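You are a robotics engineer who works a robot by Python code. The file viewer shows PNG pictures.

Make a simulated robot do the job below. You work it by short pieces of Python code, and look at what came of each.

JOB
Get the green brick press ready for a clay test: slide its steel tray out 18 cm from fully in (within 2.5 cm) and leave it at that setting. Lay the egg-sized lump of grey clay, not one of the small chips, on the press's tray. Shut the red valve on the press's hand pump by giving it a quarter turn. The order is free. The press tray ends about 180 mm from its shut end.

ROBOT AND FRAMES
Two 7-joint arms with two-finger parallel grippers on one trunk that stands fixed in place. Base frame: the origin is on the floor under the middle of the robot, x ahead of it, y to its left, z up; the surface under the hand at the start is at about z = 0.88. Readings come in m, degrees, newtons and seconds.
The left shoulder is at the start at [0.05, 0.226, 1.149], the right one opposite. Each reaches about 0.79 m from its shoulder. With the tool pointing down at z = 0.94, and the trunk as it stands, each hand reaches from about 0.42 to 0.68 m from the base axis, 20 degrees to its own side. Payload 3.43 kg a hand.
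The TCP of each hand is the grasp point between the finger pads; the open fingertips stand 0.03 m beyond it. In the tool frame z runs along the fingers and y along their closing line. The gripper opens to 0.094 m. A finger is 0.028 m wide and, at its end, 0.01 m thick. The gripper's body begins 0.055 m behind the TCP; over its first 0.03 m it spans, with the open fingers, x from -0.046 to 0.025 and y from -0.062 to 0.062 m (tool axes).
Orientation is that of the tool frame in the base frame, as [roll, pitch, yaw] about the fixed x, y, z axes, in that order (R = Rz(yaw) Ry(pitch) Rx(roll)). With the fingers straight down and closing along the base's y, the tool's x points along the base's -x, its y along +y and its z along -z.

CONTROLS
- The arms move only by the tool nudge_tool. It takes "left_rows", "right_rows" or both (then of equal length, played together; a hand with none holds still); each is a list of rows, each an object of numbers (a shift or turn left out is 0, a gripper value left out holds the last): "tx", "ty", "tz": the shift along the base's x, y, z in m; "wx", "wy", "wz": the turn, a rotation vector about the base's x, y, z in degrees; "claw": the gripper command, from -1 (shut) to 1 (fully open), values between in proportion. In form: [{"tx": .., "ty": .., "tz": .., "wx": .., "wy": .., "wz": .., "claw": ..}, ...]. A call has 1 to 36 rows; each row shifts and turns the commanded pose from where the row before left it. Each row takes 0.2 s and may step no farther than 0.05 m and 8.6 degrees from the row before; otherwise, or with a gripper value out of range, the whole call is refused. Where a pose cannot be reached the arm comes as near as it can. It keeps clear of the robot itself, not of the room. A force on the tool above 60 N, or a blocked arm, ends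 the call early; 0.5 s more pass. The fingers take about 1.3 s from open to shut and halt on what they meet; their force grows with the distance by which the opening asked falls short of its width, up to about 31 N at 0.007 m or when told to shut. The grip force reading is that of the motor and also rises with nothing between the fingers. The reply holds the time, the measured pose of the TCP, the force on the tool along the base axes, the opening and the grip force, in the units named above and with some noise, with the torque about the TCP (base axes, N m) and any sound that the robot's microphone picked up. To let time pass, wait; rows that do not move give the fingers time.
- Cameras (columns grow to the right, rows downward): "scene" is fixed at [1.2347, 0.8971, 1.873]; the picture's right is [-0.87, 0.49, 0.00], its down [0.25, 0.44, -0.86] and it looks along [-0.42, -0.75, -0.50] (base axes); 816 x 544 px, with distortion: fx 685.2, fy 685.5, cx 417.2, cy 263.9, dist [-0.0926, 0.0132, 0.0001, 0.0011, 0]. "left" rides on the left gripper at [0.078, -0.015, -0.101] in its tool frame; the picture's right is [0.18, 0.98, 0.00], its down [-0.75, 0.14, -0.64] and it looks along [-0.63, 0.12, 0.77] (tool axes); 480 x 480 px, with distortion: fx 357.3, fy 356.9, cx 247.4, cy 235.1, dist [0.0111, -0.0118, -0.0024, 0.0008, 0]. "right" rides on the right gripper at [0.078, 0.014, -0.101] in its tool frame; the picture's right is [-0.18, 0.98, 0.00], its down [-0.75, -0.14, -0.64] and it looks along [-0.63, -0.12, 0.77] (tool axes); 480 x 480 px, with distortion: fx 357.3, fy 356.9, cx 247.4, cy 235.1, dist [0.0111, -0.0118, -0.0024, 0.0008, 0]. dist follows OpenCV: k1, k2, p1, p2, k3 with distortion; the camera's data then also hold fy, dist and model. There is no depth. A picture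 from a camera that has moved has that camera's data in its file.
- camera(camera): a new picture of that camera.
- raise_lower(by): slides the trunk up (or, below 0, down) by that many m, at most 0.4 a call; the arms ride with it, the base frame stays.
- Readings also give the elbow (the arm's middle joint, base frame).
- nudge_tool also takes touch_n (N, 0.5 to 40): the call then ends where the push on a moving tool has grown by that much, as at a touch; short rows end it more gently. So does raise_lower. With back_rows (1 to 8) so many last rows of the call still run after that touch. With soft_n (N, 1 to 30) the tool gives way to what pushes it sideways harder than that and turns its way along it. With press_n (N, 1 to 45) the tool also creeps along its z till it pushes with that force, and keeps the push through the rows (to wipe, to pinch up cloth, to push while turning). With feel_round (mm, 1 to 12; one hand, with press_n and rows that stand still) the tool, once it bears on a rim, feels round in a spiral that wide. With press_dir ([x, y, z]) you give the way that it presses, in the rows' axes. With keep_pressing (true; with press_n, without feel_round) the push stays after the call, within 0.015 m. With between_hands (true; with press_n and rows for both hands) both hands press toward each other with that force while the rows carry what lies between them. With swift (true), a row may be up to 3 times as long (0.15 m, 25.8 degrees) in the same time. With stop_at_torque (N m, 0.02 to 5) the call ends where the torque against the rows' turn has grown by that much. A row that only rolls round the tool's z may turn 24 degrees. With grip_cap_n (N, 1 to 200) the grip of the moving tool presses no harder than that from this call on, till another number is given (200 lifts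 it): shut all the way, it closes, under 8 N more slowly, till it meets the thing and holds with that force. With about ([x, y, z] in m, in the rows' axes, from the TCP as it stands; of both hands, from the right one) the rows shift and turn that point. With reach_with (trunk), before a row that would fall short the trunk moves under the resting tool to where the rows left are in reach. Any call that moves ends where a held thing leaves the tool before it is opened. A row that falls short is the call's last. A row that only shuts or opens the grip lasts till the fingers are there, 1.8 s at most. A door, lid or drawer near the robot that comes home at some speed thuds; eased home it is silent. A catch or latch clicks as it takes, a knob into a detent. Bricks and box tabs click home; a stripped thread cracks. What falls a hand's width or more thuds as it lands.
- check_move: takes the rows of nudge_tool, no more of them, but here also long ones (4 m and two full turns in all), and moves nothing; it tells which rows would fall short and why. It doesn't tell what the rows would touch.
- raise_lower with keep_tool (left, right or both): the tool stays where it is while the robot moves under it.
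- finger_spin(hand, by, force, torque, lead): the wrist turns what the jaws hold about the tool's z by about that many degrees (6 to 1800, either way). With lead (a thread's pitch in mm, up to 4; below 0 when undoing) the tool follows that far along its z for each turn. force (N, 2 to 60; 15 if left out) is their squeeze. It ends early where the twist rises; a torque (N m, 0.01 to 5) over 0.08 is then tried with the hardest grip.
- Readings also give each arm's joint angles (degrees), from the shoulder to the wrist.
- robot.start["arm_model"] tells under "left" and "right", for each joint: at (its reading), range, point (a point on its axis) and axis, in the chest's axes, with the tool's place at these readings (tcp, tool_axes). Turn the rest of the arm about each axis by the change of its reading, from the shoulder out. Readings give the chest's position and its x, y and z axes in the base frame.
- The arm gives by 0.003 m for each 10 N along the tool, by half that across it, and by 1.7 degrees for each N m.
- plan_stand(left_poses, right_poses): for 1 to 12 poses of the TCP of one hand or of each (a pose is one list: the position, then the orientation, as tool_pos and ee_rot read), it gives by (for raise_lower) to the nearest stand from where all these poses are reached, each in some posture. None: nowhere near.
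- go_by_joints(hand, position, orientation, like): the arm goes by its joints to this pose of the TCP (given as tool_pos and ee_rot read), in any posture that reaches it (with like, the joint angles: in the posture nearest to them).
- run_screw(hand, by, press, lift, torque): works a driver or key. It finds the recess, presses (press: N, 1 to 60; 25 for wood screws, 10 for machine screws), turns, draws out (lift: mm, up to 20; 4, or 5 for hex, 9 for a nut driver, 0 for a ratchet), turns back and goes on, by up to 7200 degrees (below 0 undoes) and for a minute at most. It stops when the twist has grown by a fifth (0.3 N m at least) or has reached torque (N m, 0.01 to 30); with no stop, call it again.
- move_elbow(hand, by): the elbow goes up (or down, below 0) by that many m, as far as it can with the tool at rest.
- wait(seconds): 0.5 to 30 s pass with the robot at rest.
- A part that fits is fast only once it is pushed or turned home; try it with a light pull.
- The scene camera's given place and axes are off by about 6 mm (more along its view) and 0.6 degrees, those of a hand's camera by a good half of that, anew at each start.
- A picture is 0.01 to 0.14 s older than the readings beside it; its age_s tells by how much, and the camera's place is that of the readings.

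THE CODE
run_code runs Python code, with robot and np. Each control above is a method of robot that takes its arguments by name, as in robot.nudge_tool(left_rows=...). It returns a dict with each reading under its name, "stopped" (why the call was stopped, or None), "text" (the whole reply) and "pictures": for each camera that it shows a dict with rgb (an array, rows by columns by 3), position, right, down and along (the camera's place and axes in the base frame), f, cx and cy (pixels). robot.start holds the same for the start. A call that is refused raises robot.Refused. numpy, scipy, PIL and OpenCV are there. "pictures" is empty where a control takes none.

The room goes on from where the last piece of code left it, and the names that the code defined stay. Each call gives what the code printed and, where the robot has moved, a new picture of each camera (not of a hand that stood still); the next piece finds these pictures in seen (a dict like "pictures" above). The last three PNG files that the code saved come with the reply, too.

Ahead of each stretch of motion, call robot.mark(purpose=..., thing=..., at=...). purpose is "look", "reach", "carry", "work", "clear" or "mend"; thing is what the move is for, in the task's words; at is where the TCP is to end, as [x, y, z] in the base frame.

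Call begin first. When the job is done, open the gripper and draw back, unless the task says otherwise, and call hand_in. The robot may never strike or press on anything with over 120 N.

Request:
begin()

```text
The code runs in /workdir/runs/start0.
clock: 0.0
left_tool_pos: [0.3397, -0.0632, 1.1674]
left_ee_rot: [-180.0, 0.0, 180.0]
left_wrist_force: [0.2, 1.0, 0.0]
left_wrist_torque: [0.0, 0.01, 0.0]
left_width: 0.0937
left_gripper_force: 0.0
left_joint angles: [113.3, 2.4, -76.0, 87.4, -66.6, 104.8, -89.0]
left_elbow: [0.3257, 0.2176, 1.2764]
right_tool_pos: [0.3886, -0.4341, 1.1891]
right_ee_rot: [179.9, 0.1, 180.0]
right_wrist_force: [0.4, -0.8, -0.2]
right_wrist_torque: [0.01, 0.01, -0.01]
right_width: 0.0941
right_gripper_force: 0.0
right_joint angles: [-11.6, 123.6, 24.4, 87.7, 122.9, -100.1, 11.4]
right_elbow: [0.101, -0.4734, 1.3173]
trunk travel left (down, up): [-0.177, 0.09]
chest position: [-0.0003, -0.0011, 1.1492]
chest axes: [[1.0, 0.0, 0.0], [0.0, 1.0, 0.0], [0.0, 0.0, 1.0]]
at 0 s; pictures: scene, right, left
```

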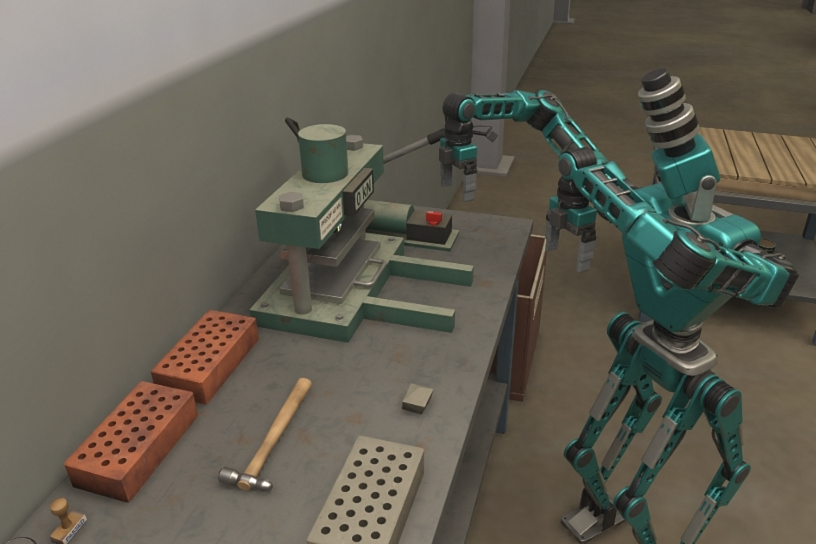

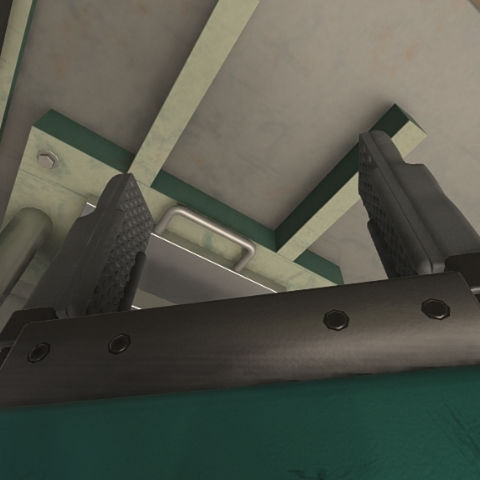

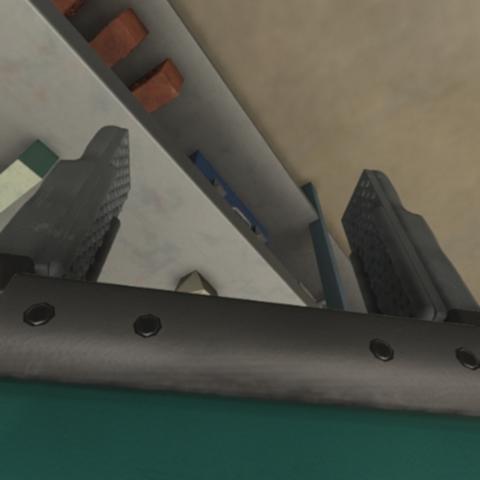

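```python
import cv2, json
from PIL import Image
S=robot.start
print(S.keys())
for k,p in S['pictures'].items():
    print(k,{a:(b if a!='rgb' else b.shape) for a,b in p.items()})
print(S['arm_model'])
def crop(p,box,name,s=4):
    im=p['rgb'] if isinstance(p,dict) else p
    x0,y0,x1,y1=box
    c=cv2.resize(im[y0:y1,x0:x1],None,fx=s,fy=s,interpolation=cv2.INTER_CUBIC)
    Image.fromarray(c).save(name)
sc=S['pictures']['scene']
crop(sc,(240,100,520,350),'a.png',4)
crop(sc,(340,330,500,460),'b.png',6)
crop(S['pictures']['right'],(0,0,480,480),'c.png',2)
```

```text
dict_keys(['stopped', 'text', 'clock', 'left_tool_pos', 'left_ee_rot', 'left_wrist_force', 'left_wrist_torque', 'left_width', 'left_gripper_force', 'left_joint angles', 'left_elbow', 'right_tool_pos', 'right_ee_rot', 'right_wrist_force', 'right_wrist_torque', 'right_width', 'right_gripper_force', 'right_joint angles', 'right_elbow', 'trunk travel left (down, up)', 'chest position', 'chest axes', 'pictures', 'arm_model'])
scene {'position': array([1.2347, 0.8971, 1.873 ]), 'right': array([-0.8711,  0.4912,  0.    ]), 'down': array([ 0.247 ,  0.438 , -0.8644]), 'along': array([-0.4246, -0.7529, -0.5029]), 'f': 685.2, 'cx': 417.2, 'cy': 263.9, 'fy': 685.5, 'dist': array([-0.0926,  0.0132,  0.0001,  0.0011,  0.    ]), 'model': 'radial', 'age_s': 0.089, 'rgb': (544, 816, 3)}
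right {'position': array([ 0.3111, -0.4191,  1.2894]), 'right': array([ 1.835e-01,  9.830e-01, -8.000e-04]), 'down': array([ 0.7555, -0.1405,  0.6399]), 'along': array([ 0.629 , -0.118 , -0.7684]), 'f': 357.3, 'cx': 247.4, 'cy': 235.1, 'fy': 356.9, 'dist': array([ 0.0111, -0.0118, -0.0024,  0.0008,  0.    ]), 'model': 'radial', 'age_s': 0.105, 'rgb': (480, 480, 3)}
left {'position': array([ 0.2622, -0.0772,  1.2674]), 'right': array([-1.843e-01,  9.829e-01,  3.000e-04]), 'down': array([0.753 , 0.1411, 0.6428]), 'along': array([ 0.6317,  0.1187, -0.766 ]), 'f': 357.3, 'cx': 247.4, 'cy': 235.1, 'fy': 356.9, 'dist': array([ 0.0111, -0.0118, -0.0024,  0.0008,  0.    ]), 'model': 'radial', 'age_s': 0.1, 'rgb': (480, 480, 3)}
{'left': {'at': [113.33, 2.38, -75.99, 87.4, -66.56, 104.83, -88.97], 'range': [[-66.0, 170.0], [-23.0, 147.0], [-147.0, 147.0], [2.0, 144.0], [-164.0, 164.0], [-115.0, 115.0], [-172.0, 172.0]], 'point': [[0.05, 0.1612, 0.0], [0.05, 0.2256, 0.0], [0.1336, 0.2294, 0.0361], [0.3275, 0.2188, 0.125], [0.3443, 0.1296, 0.1567], [0.3408, -0.0636, 0.2079], [0.3408, -0.0636, 0.1529]], 'axis': [[0.0, -1.0, 0.0], [-0.396, 0.0, 0.9183], [-0.9175, -0.0415, -0.3957], [0.3934, -0.242, -0.8869], [0.0173, 0.9665, -0.256], [0.9998, -0.0179, 0.0], [0.0, 0.0, 1.0]], 'slides': [False, False, False, False, False, False, False], 'tcp': [0.3408, -0.0636, 0.0179], 'tool_axes': [[-1.0, 0.0, 0.0], [0.0, 1.0, 0.0], [0.0, 0.0, -1.0]]}, 'right': {'at': [-11.61, 123.58, 24.41, 87.72, 122.93, -100.1, 11.44], 'range': [[-66.0, 170.0], [-23.0, 147.0], [-147.0, 147.0], [2.0, 144.0], [-164.0, 164.0], [-115.0, 115.0], [-172.0, 172.0]], 'point': [[0.05, -0.1612, 0.0], [0.05, -0.2256, 0.0], [0.0601, -0.3015, 0.0494], [0.103, -0.4741, 0.1677], [0.1953, -0.4726, 0.1949], [0.3882, -0.4336, 0.23],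 [0.3882, -0.4336, 0.175]], 'axis': [[0.0, -1.0, 0.0], [-0.9795, 0.0, 0.2012], [0.1113, -0.8331, 0.5418], [-0.2521, 0.5037, 0.8263], [0.965, 0.1952, 0.1754], [0.1982, -0.9802, 0.0], [0.0, 0.0, -1.0]], 'slides': [False, False, False, False, False, False, False], 'tcp': [0.3882, -0.4336, 0.04], 'tool_axes': [[-1.0, 0.0, 0.0], [0.0, 1.0, 0.0], [0.0, 0.0, -1.0]]}}
at 0 s; pictures: a.png, b.png, c.png
```

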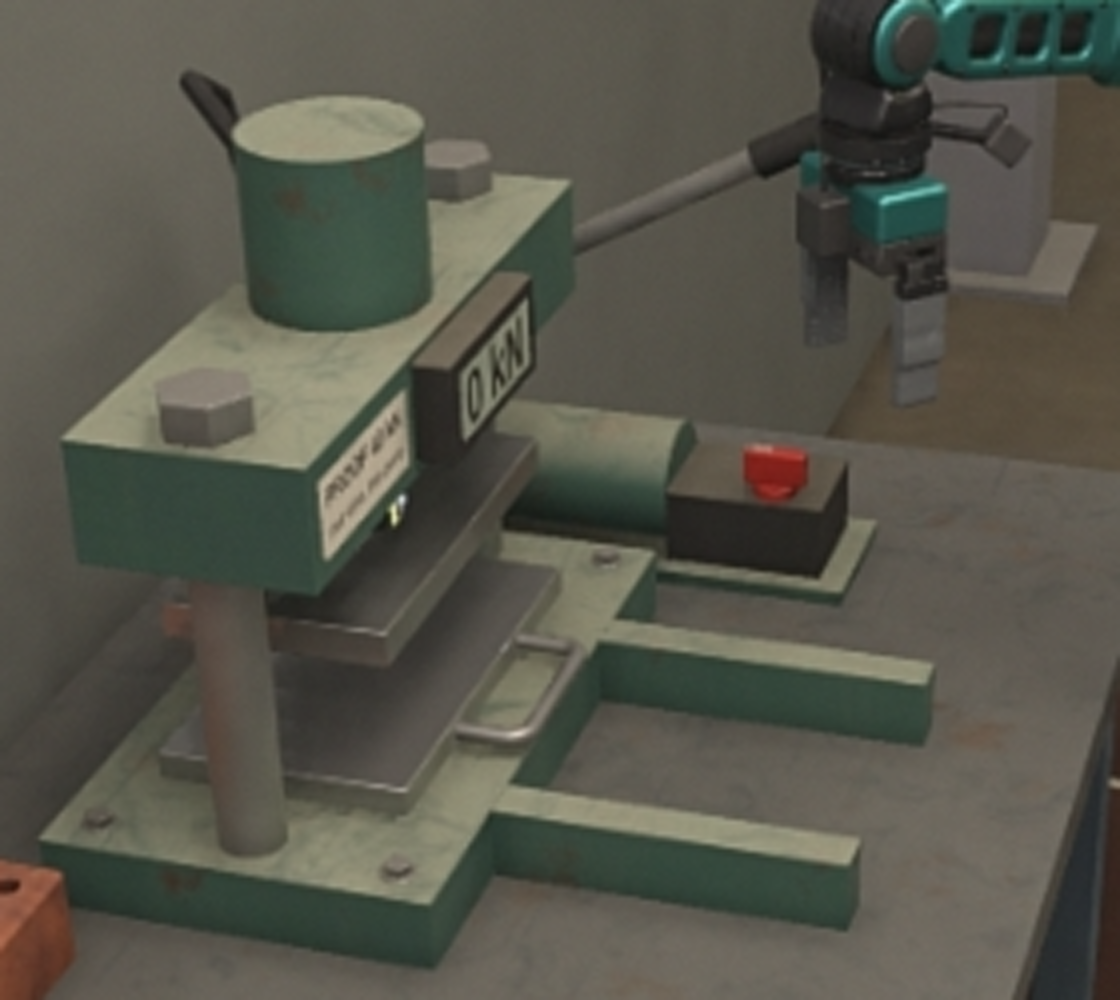

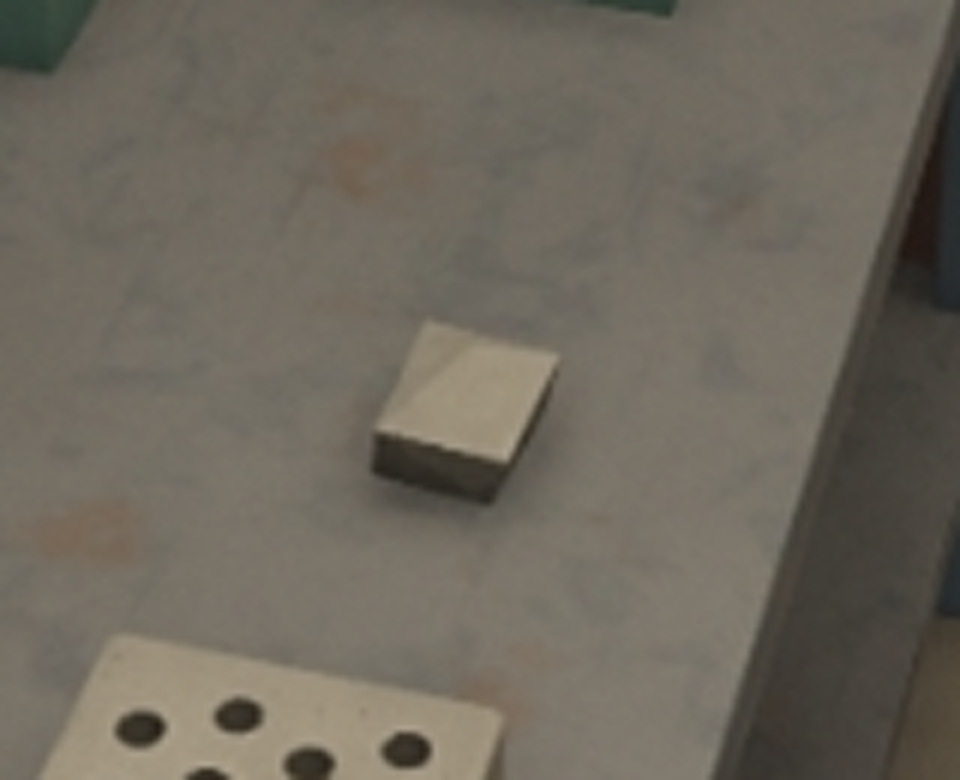

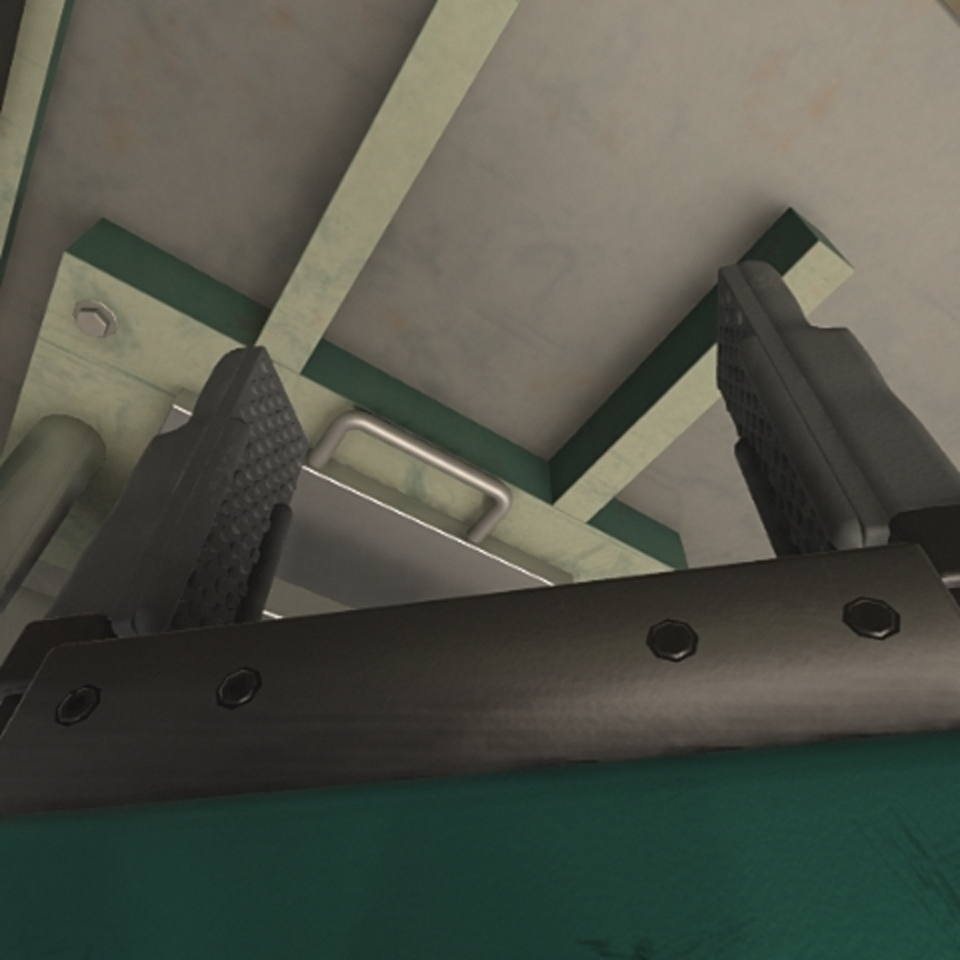

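```python
from scipy.spatial.transform import Rotation as Rot
np.set_printoptions(precision=4,suppress=True,linewidth=160)
def KK(p): return np.array([[p['f'],0,p['cx']],[0,p.get('fy',p['f']),p['cy']],[0,0,1.]])
def RR(p): return np.array([p['right'],p['down'],p['along']])
def ray(p,uv):
    n=cv2.undistortPoints(np.array([[uv]],float),KK(p),np.array(p['dist'],float))[0,0]
    d=RR(p).T@np.array([n[0],n[1],1]); return np.array(p['position']),d/np.linalg.norm(d)
def onz(p,uv,z):
    o,d=ray(p,uv); return o+d*(z-o[2])/d[2]
def proj(p,X):
    X=np.atleast_2d(X).astype(float); c=(X-p['position'])@RR(p).T
    return cv2.projectPoints(c,np.zeros(3),np.zeros(3),KK(p),np.array(p['dist'],float))[0][:,0]
def tri(*obs):
    A=np.zeros((3,3));b=np.zeros(3)
    for p,uv in obs:
        o,d=ray(p,uv);M=np.eye(3)-np.outer(d,d);A+=M;b+=M@o
    X=np.linalg.solve(A,b)
    return X,[round(float(np.linalg.norm(np.cross(X-ray(p,uv)[0],ray(p,uv)[1]))),4) for p,uv in obs]
r0=S['pictures']['right'];l0=S['pictures']['left']
A=lambda x,y:(240+(x+.5)/4-.5,100+(y+.5)/4-.5)
B=lambda x,y:(340+(x+.5)/6-.5,330+(y+.5)/6-.5)
C=lambda x,y:((x+.5)/2-.5,(y+.5)/2-.5)
for n,a,c in [('bolt',(605,555),(93,318)),('base corner',(654,550),(64,252)),('rail near end inner top',(860,838),(820,240)),('rail end outer top',(853,866),(853,268)),('rail root inner',(511,785),(553,504)),('rail root outer',(493,812),(587,522)),('far rail root near',(598,640),(302,373)),('far rail root far',(615,620),(256,345)),('handle rootL',(459,733),(476,540)),('handle rootR',(519,640),(316,462)),('hcornerL',(523,738),(505,492)),('hcornerR',(580,647),(350,415))]:
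    print(n,*tri((sc,A(*a)),(r0,C(*c))))
for uv in [(428,320),(560,355),(510,462),(374,432)]: print('lump top',onz(sc,B(*uv),.91))
for uv in [(372,470),(492,503)]: print('lump bot',onz(sc,B(*uv),.88))
for uv in [(838,601),(662,584),(876,530),(434,966),(852,927),(924,744)]: print('table',onz(sc,A(*uv),.88))
crop(l0,(130,220,290,330),'a.png',6)
crop(sc,(395,195,475,260),'b.png',12)
```

```text
bolt [ 0.4471 -0.6582  0.9472] [0.0031, 0.0031]
base corner [ 0.4112 -0.653   0.9452] [0.0045, 0.0045]
rail near end inner top [ 0.4755 -0.2788  0.9338] [0.0083, 0.0083]
rail end outer top [ 0.4943 -0.2589  0.9317] [0.0095, 0.0095]
rail root inner [ 0.6318 -0.4373  0.9346] [0.0053, 0.0053]
rail root outer [ 0.6541 -0.4168  0.9331] [0.0052, 0.0052]
far rail root near [ 0.5025 -0.5646  0.9395] [0.0041, 0.0041]
far rail root far [ 0.4801 -0.5825  0.9404] [0.0043, 0.0043]
handle rootL [ 0.6421 -0.4913  0.948 ] [0.0056, 0.0056]
handle rootR [ 0.5576 -0.5737  0.9509] [0.0041, 0.0041]
hcornerL [ 0.6074 -0.4663  0.9455] [0.0038, 0.0038]
hcornerR [ 0.5273 -0.5423  0.9522] [0.0039, 0.0039]
lump top [ 0.6841 -0.1068  0.91  ]
lump top [ 0.6525 -0.0671  0.91  ]
lump top [ 0.696  -0.0272  0.91  ]
lump top [ 0.7295 -0.0637  0.91  ]
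lump bot [ 0.7239 -0.0764  0.88  ]
lump bot [ 0.6953 -0.0408  0.88  ]
table [ 0.2723 -0.6152  0.88  ]
table [ 0.3742 -0.703   0.88  ]
table [ 0.1861 -0.6981  0.88  ]
table [ 0.7243 -0.3482  0.88  ]
table [ 0.4827 -0.2584  0.88  ]
table [ 0.3271 -0.415   0.88  ]
at 0 s; pictures: a.png, b.png
```

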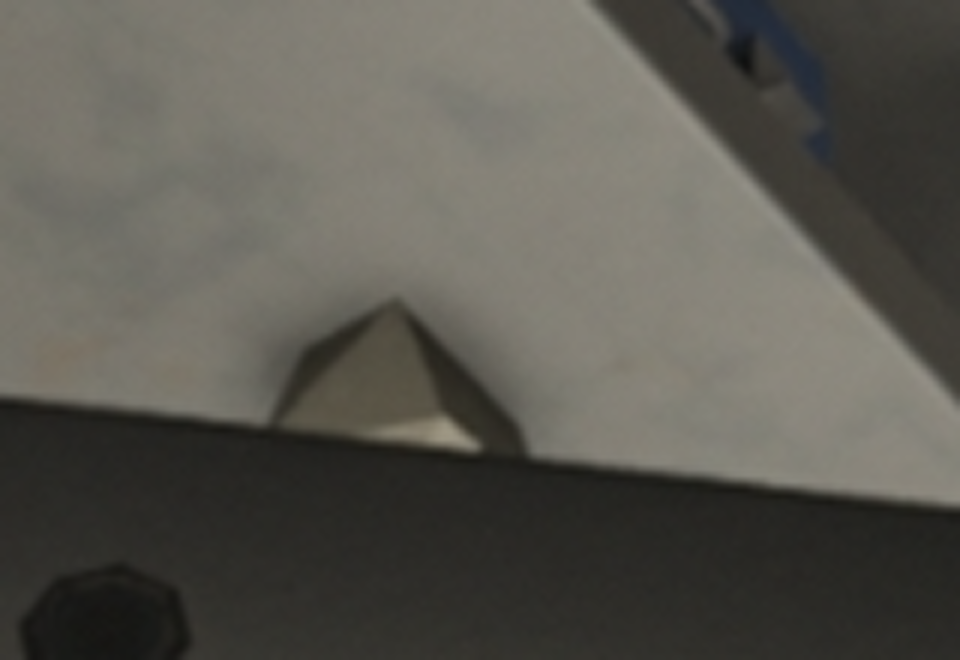

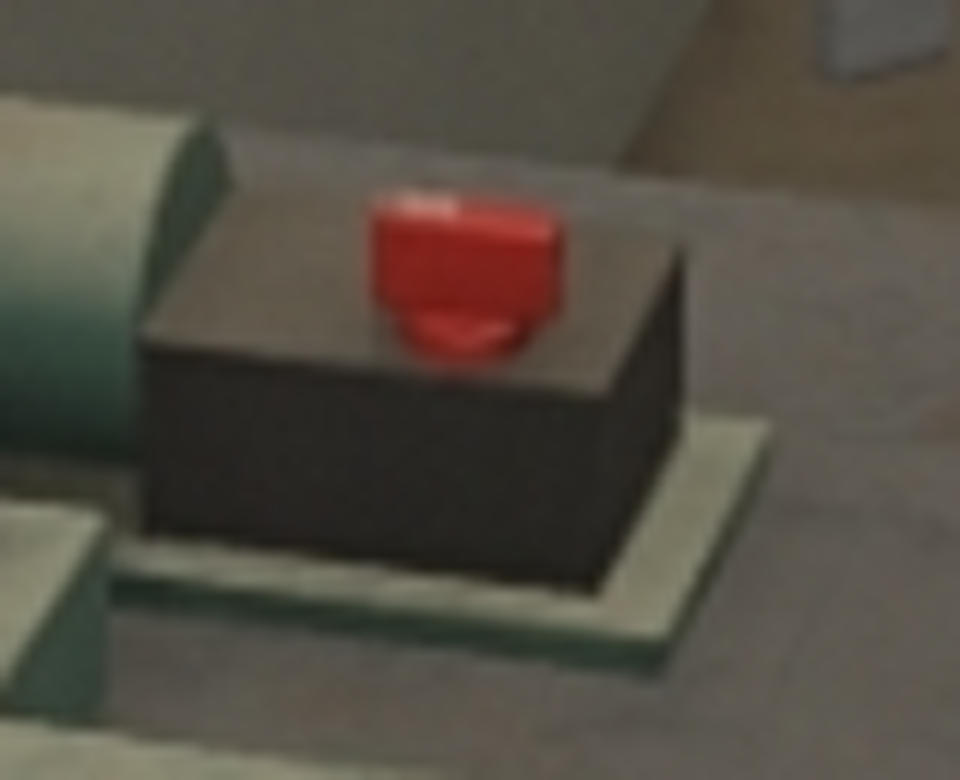

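```python
def avgpic(cam,n=6):
    ps=[robot.camera(camera=cam)['pictures'][cam] for i in range(n)]
    p=dict(ps[-1]);p['rgb']=np.mean([q['rgb'].astype(float) for q in ps],0).round().astype(np.uint8)
    for k in ['position','right','down','along']: p[k]=np.mean([q[k] for q in ps],0)
    return p
sc=avgpic('scene');r0=avgpic('right');l0=avgpic('left')
def cropg(p,box,name,s=4,step=10,gam=0.75,pts=None):
    im=p['rgb'];x0,y0,x1,y1=box
    c=cv2.resize(im[y0:y1,x0:x1],None,fx=s,fy=s,interpolation=cv2.INTER_CUBIC)
    c=(255*(c/255.)**gam).astype(np.uint8).copy()
    for x in range((x0//step+1)*step,x1,step):
        X=int((x-x0+.5)*s);cv2.line(c,(X,0),(X,8),(255,255,0),1);cv2.putText(c,str(x),(X-12,20),0,.35,(255,255,0),1)
    for y in range((y0//step+1)*step,y1,step):
        Y=int((y-y0+.5)*s);cv2.line(c,(0,Y),(8,Y),(255,255,0),1);cv2.putText(c,str(y),(10,Y+4),0,.35,(255,255,0),1)
    if pts is not None:
        for q in proj(p,pts):
            cv2.circle(c,(int(round((q[0]-x0+.5)*s-.5)),int(round((q[1]-y0+.5)*s-.5))),3,(0,255,255),1)
    Image.fromarray(c).save(name)
    return lambda x,y:(x0+(x+.5)/s-.5,y0+(y+.5)/s-.5)
def Rof(e): return Rot.from_euler('xyz',e,degrees=True).as_matrix()
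def tips(r,h):
    R=Rof(r[h+'_ee_rot']);P=np.array(r[h+'_tool_pos']);w=r[h+'_width']
    return np.array([P+R@np.array([sx*.014,sy*w/2,.03]) for sx in(-1,1) for sy in(-1,1)])
A=cropg(sc,(370,85,520,255),'a.png',6,pts=tips(S,'right'))
B=cropg(sc,(530,170,630,290),'b.png',8,pts=tips(S,'left'))
C=cropg(sc,(245,160,415,345),'c.png',6)
```

```text
at 0 s; pictures: a.png, b.png, c.png
```

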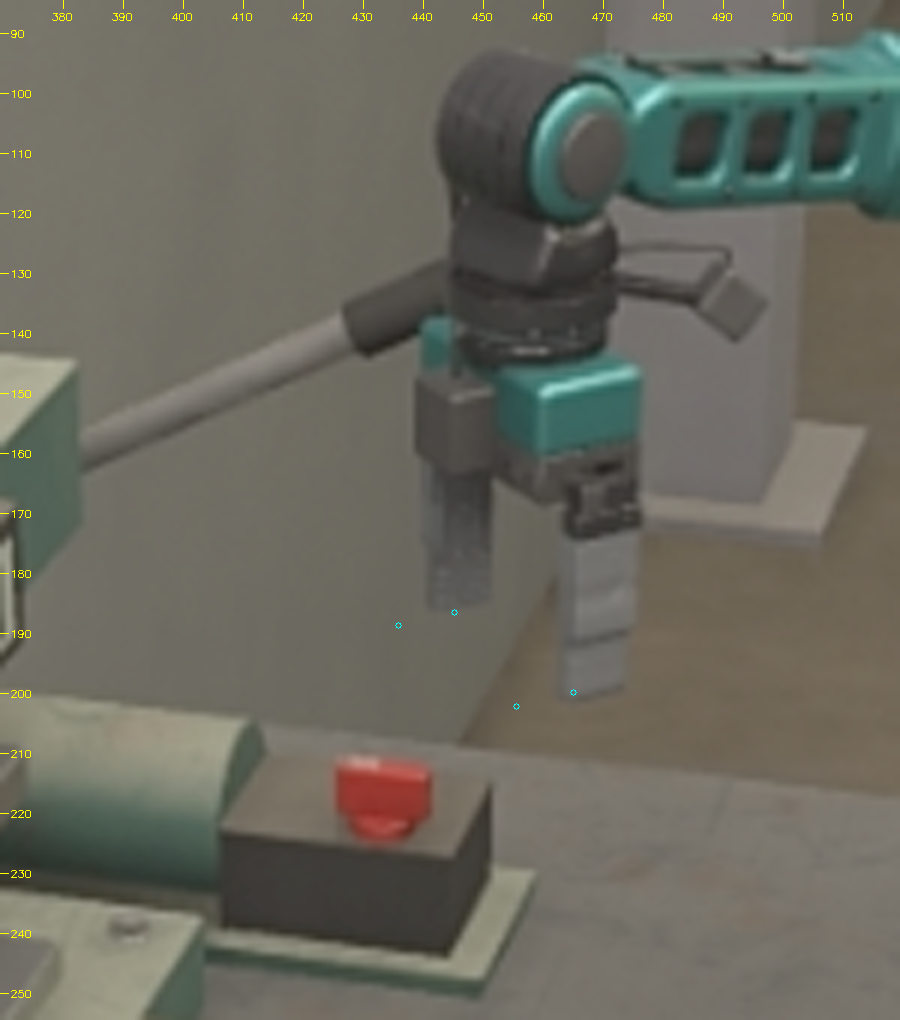

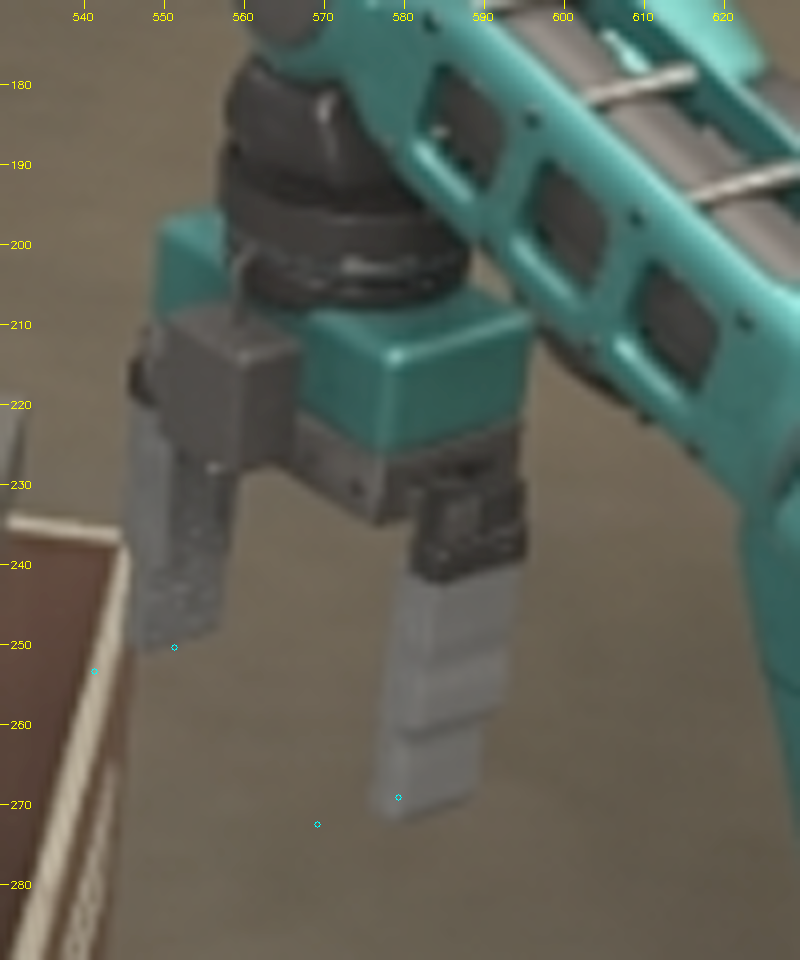

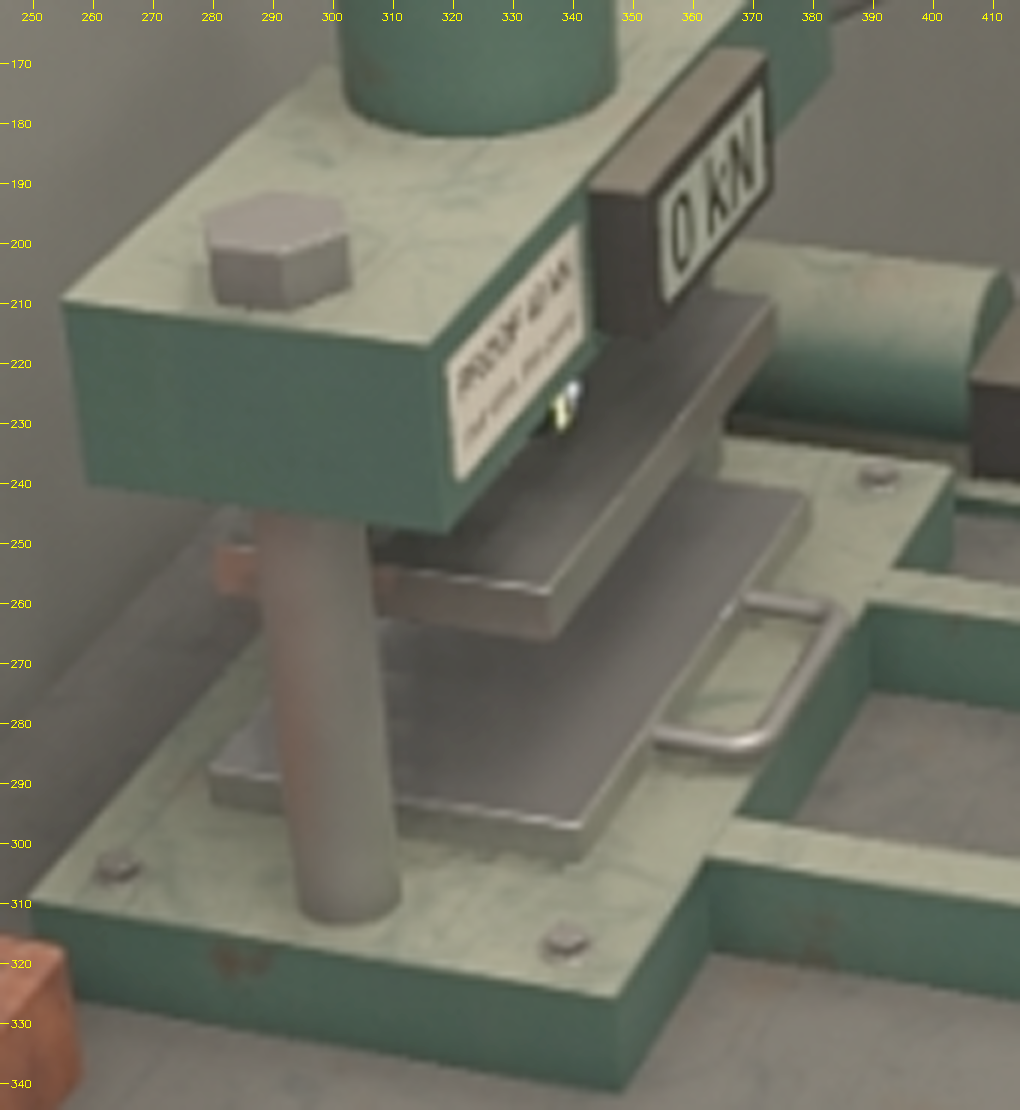

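```python
D=cropg(r0,(0,80,240,300),'a.png',4,pts=tips(S,'right'))
E=cropg(r0,(200,80,440,300),'b.png',4,pts=tips(S,'right'))
F=cropg(sc,(380,235,540,420),'c.png',6)
```

```text
at 0 s; pictures: a.png, b.png, c.png
```

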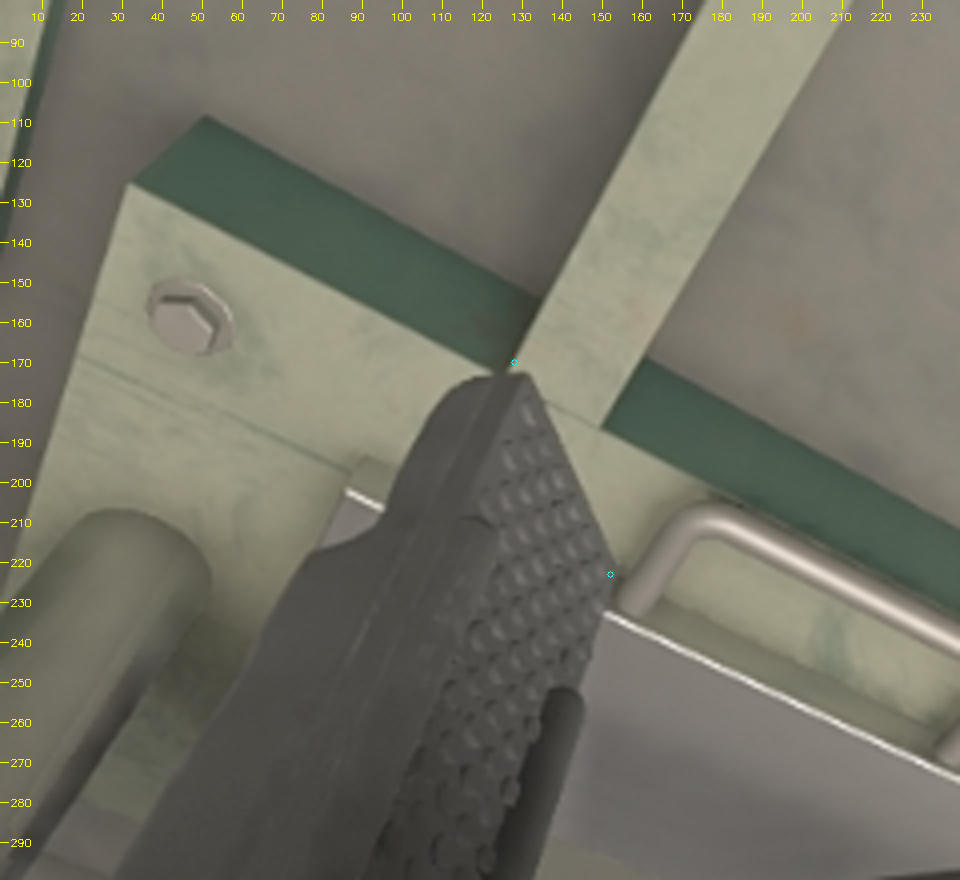

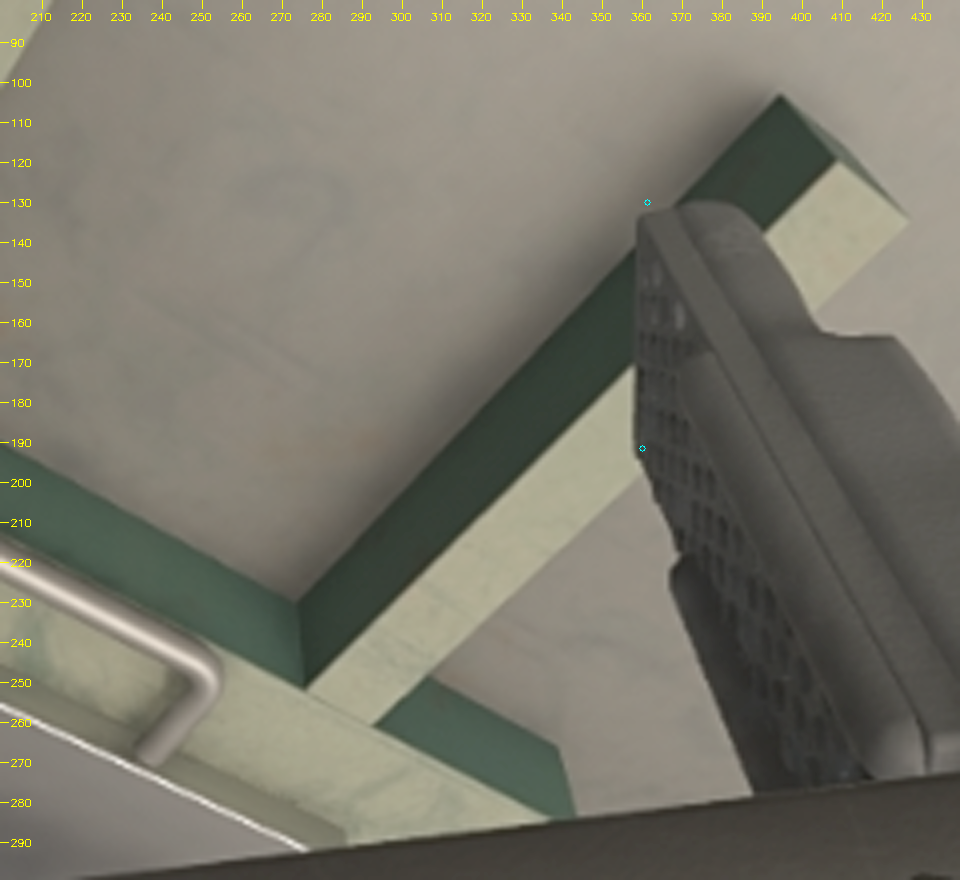

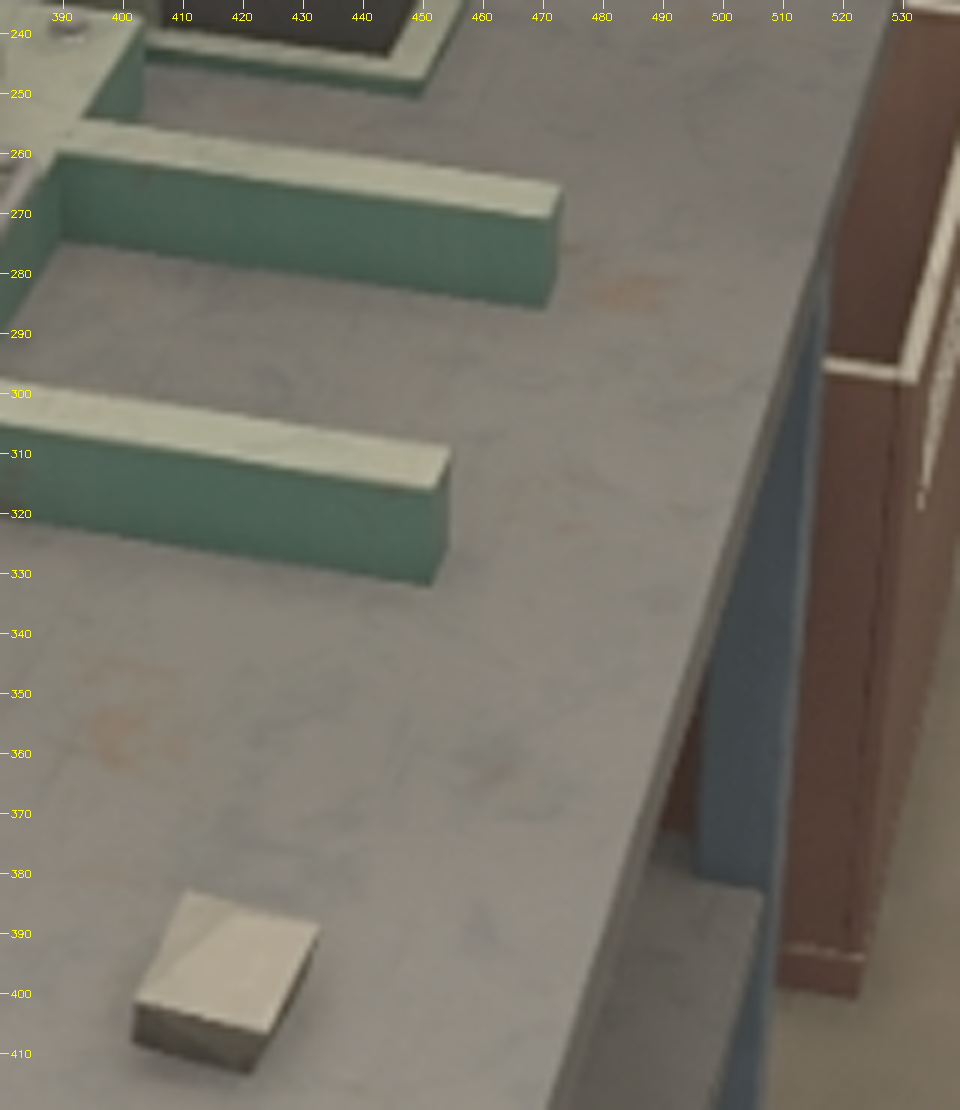

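```python
from scipy.optimize import least_squares
def adj(p,d):
    # d: translation (cam axes) 3, rotvec (cam axes) 3
    q=dict(p);R=RR(p);U,_,Vt=np.linalg.svd(R);R=U@Vt
    q['position']=np.array(p['position'])+R.T@d[:3]
    R2=Rot.from_rotvec(d[3:]).as_matrix()@R
    q['right'],q['down'],q['along']=R2;return q
init=dict(x0=.57,y0=-.5,th=45,zt=.88,zb=.93,W=.22,Dp=.22,ri=.09,ro=.12,L=.22,tw=.14,tf=-.05,tb=-.18,ztr=.955,hw=.055,hu=0,hz=.948,
 pf=-.05,pb=-.18,pz1=1.06,pz0=1.04,cw=.22,cf=-.05,cb=-.17,cz1=1.2,cz0=1.12,dw=.06,df=-.025,dz1=1.2,dz0=1.13)
names=list(init)
def PF(m,a,u,z):
    t=np.radians(m['th']);return np.array([m['x0']+a*np.cos(t)-u*np.sin(t),m['y0']+a*np.sin(t)+u*np.cos(t),z])
obs=[('s','W,0,zb',C(617,996)),('s','W,0,zt',C(623,1091)),('s','W,-Dp,zb',C(28,899)),('s','-W,0,zb',C(951,466)),
('s','ro,0,zb',C(706,856)),('s','ri,0,zb',C(735,816)),('s','-ri,0,zb',C(866,602)),('s','-ro,0,zb',C(889,569)),('s','-ri,0,zt',C(870,690)),('s','ro,0,zt',C(711,951)),
('s','ro,L,zb',F(435,489)),('s','ri,L,zb',F(450,447)),('s','ro,L,zt',F(432,586)),('s','-ri,L,zb',F(550,218)),('s','-ro,L,zb',F(561,185)),('s','-ri,L,zt',F(546,309)),
('s','tw,tf,ztr',C(581,825)),('s','tw,tb,ztr',C(210,767)),('s','-tw,tf,ztr',C(806,494)),
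('s','hw,tf,hz',C(653,735)),('s','-hw,tf,hz',C(743,601)),
('s','tw,pf,pz1',C(548,592)),('s','tw,pf,pz0',C(551,639)),('s','tw,pb,pz1',C(214,543)),('s','-tw,pf,pz1',C(774,299)),
('s','cw,cf,cz1',C(430,345)),('s','cw,cf,cz0',C(445,533)),('s','cw,cb,cz1',C(61,298)),('s','cw,cb,cz0',C(88,483)),('s','-cw,cf,cz1',A(78,361)),('s','-cw,cf,cz0',A(82,520)),
('s','dw,cf,dz1',C(587,188)),('s','dw,df,dz1',C(644,194)),('s','dw,df,dz0',C(651,342)),('s','-dw,df,dz1',C(765,52)),('s','-dw,cf,dz1',C(712,46)),
('r','-W,0,zb',D(129,182)),('r','-W,0,zt',D(206,114)),('r','-ri,0,zb',D(601,427)),('r','-tw,tf,ztr',D(346,491)),('r','ri,0,zb',E(305,689)),('r','ro,0,zb',E(373,726)),('r','ri,0,zt',E(298,600)),
('r','ri,L,zt',E(780,94)),('r','ri,L,zb',E(838,160)),('r','ro,L,zb',E(908,219)),('r','W,0,zt',E(557,746)),('r','hw,tf,hz',E(146,760)),
]
# line obs: point lies on the model line
lobs=[('r','-hw,hu,hz','hw,hu,hz',D(760,534)),('r','-hw,hu,hz','hw,hu,hz',D(940,635)),('s','-hw,hu,hz','hw,hu,hz',C(801,675)),
('r','-hw,hu,hz','-hw,tf,hz',D(652,577)),('r','hw,hu,hz','hw,tf,hz',E(178,722)),('s','hw,hu,hz','hw,tf,hz',C(705,741)),('s','-hw,hu,hz','-hw,tf,hz',C(790,605)),
('r','-tw,tf,ztr','tw,tf,ztr',D(606,613)),('r','-tw,tf,ztr','tw,tf,ztr',E(305,849))]
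tr,tl=tips(S,'right'),tips(S,'left')
fobs=[('s',(tr[0]+tr[2])/2,A(463,606)),('s',(tl[0]+tl[2])/2,B(180,642)),('s',(tr[1]+tr[3])/2+[0,.008,0],A(598,694)),('s',(tl[1]+tl[3])/2+[0,.008,0],B(432,812)),
('r',(tr[0]+tr[2])/2,D(571,472)),('r',(tr[1]+tr[3])/2,E(637,335))]
def res(x):
    m=dict(zip(names,x[12:]));cs={'s':adj(sc,x[:6]),'r':adj(r0,x[6:12])};o=[]
    for c,e,uv in obs:o+=list((proj(cs[c],PF(m,*eval(e,{},m)))[0]-uv)/.5)
    for c,e1,e2,uv in lobs:
        p1,p2=proj(cs[c],[PF(m,*eval(e,{},m)) for e in(e1,e2)]);d=(p2-p1)/np.linalg.norm(p2-p1);v=np.array(uv)-p1;o.append((d[0]*v[1]-d[1]*v[0])/.5)
    for c,X,uv in fobs:o+=list((proj(cs[c],X)[0]-uv)/(.7 if c=='s' else 2))
    o+=list(x[:3]/.005)+list(x[3:6]/.008)+list(x[6:9]/.002)+list(x[9:12]/.004)
    o+=[(m['pf']+m['pb']+m['Dp'])/.002,(m['cf']+m['cb']+m['Dp'])/.002,(m['zt']-.88)/.005]
    return np.array(o)
so=least_squares(res,np.r_[np.zeros(12),list(init.values())],x_scale='jac')
M=dict(zip(names,so.x[12:]));dS=so.x[:6];dR=so.x[6:12]
print({k:round(v,4) for k,v in M.items()},dS,dR,np.sqrt(np.mean(so.fun**2)));print(so.fun.round(1))
scc=adj(sc,dS);r0c=adj(r0,dR)
```

```text
{'x0': np.float64(0.5798), 'y0': np.float64(-0.5073), 'th': np.float64(45.283), 'zt': np.float64(0.8797), 'zb': np.float64(0.9278), 'W': np.float64(0.2282), 'Dp': np.float64(0.2596), 'ri': np.float64(0.0947), 'ro': np.float64(0.1245), 'L': np.float64(0.2284), 'tw': np.float64(0.1468), 'tf': np.float64(-0.0471), 'tb': np.float64(-0.2142), 'ztr': np.float64(0.9488), 'hw': np.float64(0.0598), 'hu': np.float64(0.0003), 'hz': np.float64(0.9413), 'pf': np.float64(-0.0554), 'pb': np.float64(-0.2017), 'pz1': np.float64(1.0558), 'pz0': np.float64(1.0359), 'cw': np.float64(0.2312), 'cf': np.float64(-0.0561), 'cb': np.float64(-0.2048), 'cz1': np.float64(1.208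), 'cz0': np.float64(1.1297), 'dw': np.float64(0.0748), 'df': np.float64(-0.0322), 'dz1': np.float64(1.2026), 'dz0': np.float64(1.1373)} [-0.0025  0.0021  0.0011  0.0018  0.0079  0.0004] [-0.0007  0.0002 -0.0035  0.0018 -0.0053  0.0023] 0.8169892182889945
[ 0.9 -0.4  1.1  0.7  0.6 -1.1  0.2  1.   0.6 -0.3 -1.2  0.5  0.7 -0.3 -0.5  0.5  0.2  0.3  0.6 -0.2 -0.6 -0.2 -0.   0.5 -0.5 -0.1 -1.5  0.2 -0.7  0.4 -1.4
  0.4 -0.5 -0.2  0.  -0.1 -0.2  0.6  0.2 -0.8  0.7 -0.8 -1.4  1.4 -1.3  0.1 -1.1  2.   2.3 -3.6 -0.  -0.2  0.3  0.   0.6  0.3 -0.2  0.2 -0.1 -0.2  0.1 -0.2
 -0.3 -0.4 -0.4 -0.3 -0.   0.   0.4  0.3  0.4  0.4  0.4 -0.6  0.  -0.4 -1.1 -0.1  1.9  1.  -0.2  0.9 -0.7 -0.1 -0.7  1.6 -0.4 -0.9 -0.3 -0.8  1.4  0.2  1.
  0.4 -0.6 -1.1 -2.1  1.7  1.  -0.7  0.2 -0.2  0.  -0.3  0.1  0.4 -0.   1.4 -0.  -0.9 -0.1  0.2 -0.9  0.2 -0.  -0.4  0.2 -0.5  0.4  0.2  0.2  1.   0.1 -0.4
  0.1 -1.8  0.5 -1.3  0.6  1.3 -0.7 -0.1]
at 0 s; pictures: none, as the robot has not moved
```

```python
t=np.radians(M['th']);av=np.array([np.cos(t),np.sin(t),0]);uv_=np.array([-np.sin(t),np.cos(t),0]);Z=np.array([0,0,1.]);O=np.array([M['x0'],M['y0'],0])
def toP(X): X=np.array(X)-O;return np.array([X@av,X@uv_,X[2]])
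def P(a,u,z): return O+a*av+u*uv_+z*Z
def onpl(p,px,n,X0):
    o,d=ray(p,px);return o+d*((X0-o)@n)/(d@n)
c1=onz(scc,A(481,998),M['zt']);print('plate near bottom',toP(c1),toP(onz(scc,A(215,961),M['zt'])))
c1t=onpl(scc,A(483,980),av,c1);print('plate top',toP(c1t))
c2t=onz(scc,A(537,871),c1t[2]);print('plate far top',toP(c2t))
b0=onz(scc,A(449,957),c1t[2]);print('block bottom',toP(b0),toP(onz(scc,A(221,928),c1t[2])))
b1=onpl(scc,A(453,857),av,b0);print('block top',toP(b1),toP(onz(scc,A(491,781),b1[2])),toP(onz(scc,A(220,829),b1[2])))
ac=(toP(c1t)[0]+toP(c2t)[0])/2;print(ac)
for n,px in [('wing TL',(336,762)),('wing TR',(431,770)),('wing BL',(336,810)),('wing BR',(431,818)),('hub L',(349,824)),('hub R',(415,826)),('lever0',(82,452)),('lever1',(352,335)),('lever2',(445,288))]:
    X=onpl(scc,A(*px),av,P(ac,0,0));print(n,toP(X),X)
print('r0 plate edge',toP(onz(r0c,D(57,0),M['zt'])),toP(onz(r0c,D(5,225),M['zt'])))
G=cropg(sc,(415,200,455,235),'a.png',24,step=5)
H=cropg(sc,(395,375,440,420),'b.png',20,step=5)
cropg(sc,(0,0,816,544),'c.png',2,step=50)
```

```text
plate near bottom [-0.2716  0.1303  0.8797] [-0.2734 -0.0073  0.8797]
plate top [-0.2716  0.1311  0.8899]
plate far top [-0.3923  0.1312  0.8899]
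block bottom [-0.2902  0.1093  0.8899] [-0.2894 -0.0088  0.8899]
block top [-0.2902  0.1104  0.9459] [-0.3772  0.1091  0.9459] [-0.2891 -0.0085  0.9459]
-0.331973406451953
wing TL [-0.332   0.0396  0.969 ] [ 0.3181 -0.7153  0.969 ]
wing TR [-0.332   0.0885  0.9708] [ 0.2834 -0.6809  0.9708]
wing BL [-0.332   0.0397  0.9422] [ 0.3181 -0.7153  0.9422]
wing BR [-0.332   0.0889  0.9442] [ 0.2831 -0.6806  0.9442]
hub L [-0.332   0.0465  0.9352] [ 0.3132 -0.7105  0.9352]
hub R [-0.332   0.0807  0.9386] [ 0.2889 -0.6864  0.9386]
lever0 [-0.332  -0.0897  1.1211] [ 0.41   -0.8063  1.1211]
lever1 [-0.332   0.0468  1.1944] [ 0.313  -0.7102  1.1944]
lever2 [-0.332   0.0917  1.2218] [ 0.2811 -0.6787  1.2218]
r0 plate edge [-0.2706  0.0087  0.8797] [-0.2694 -0.0697  0.8797]
at 0 s; pictures: a.png, b.png, c.png
```

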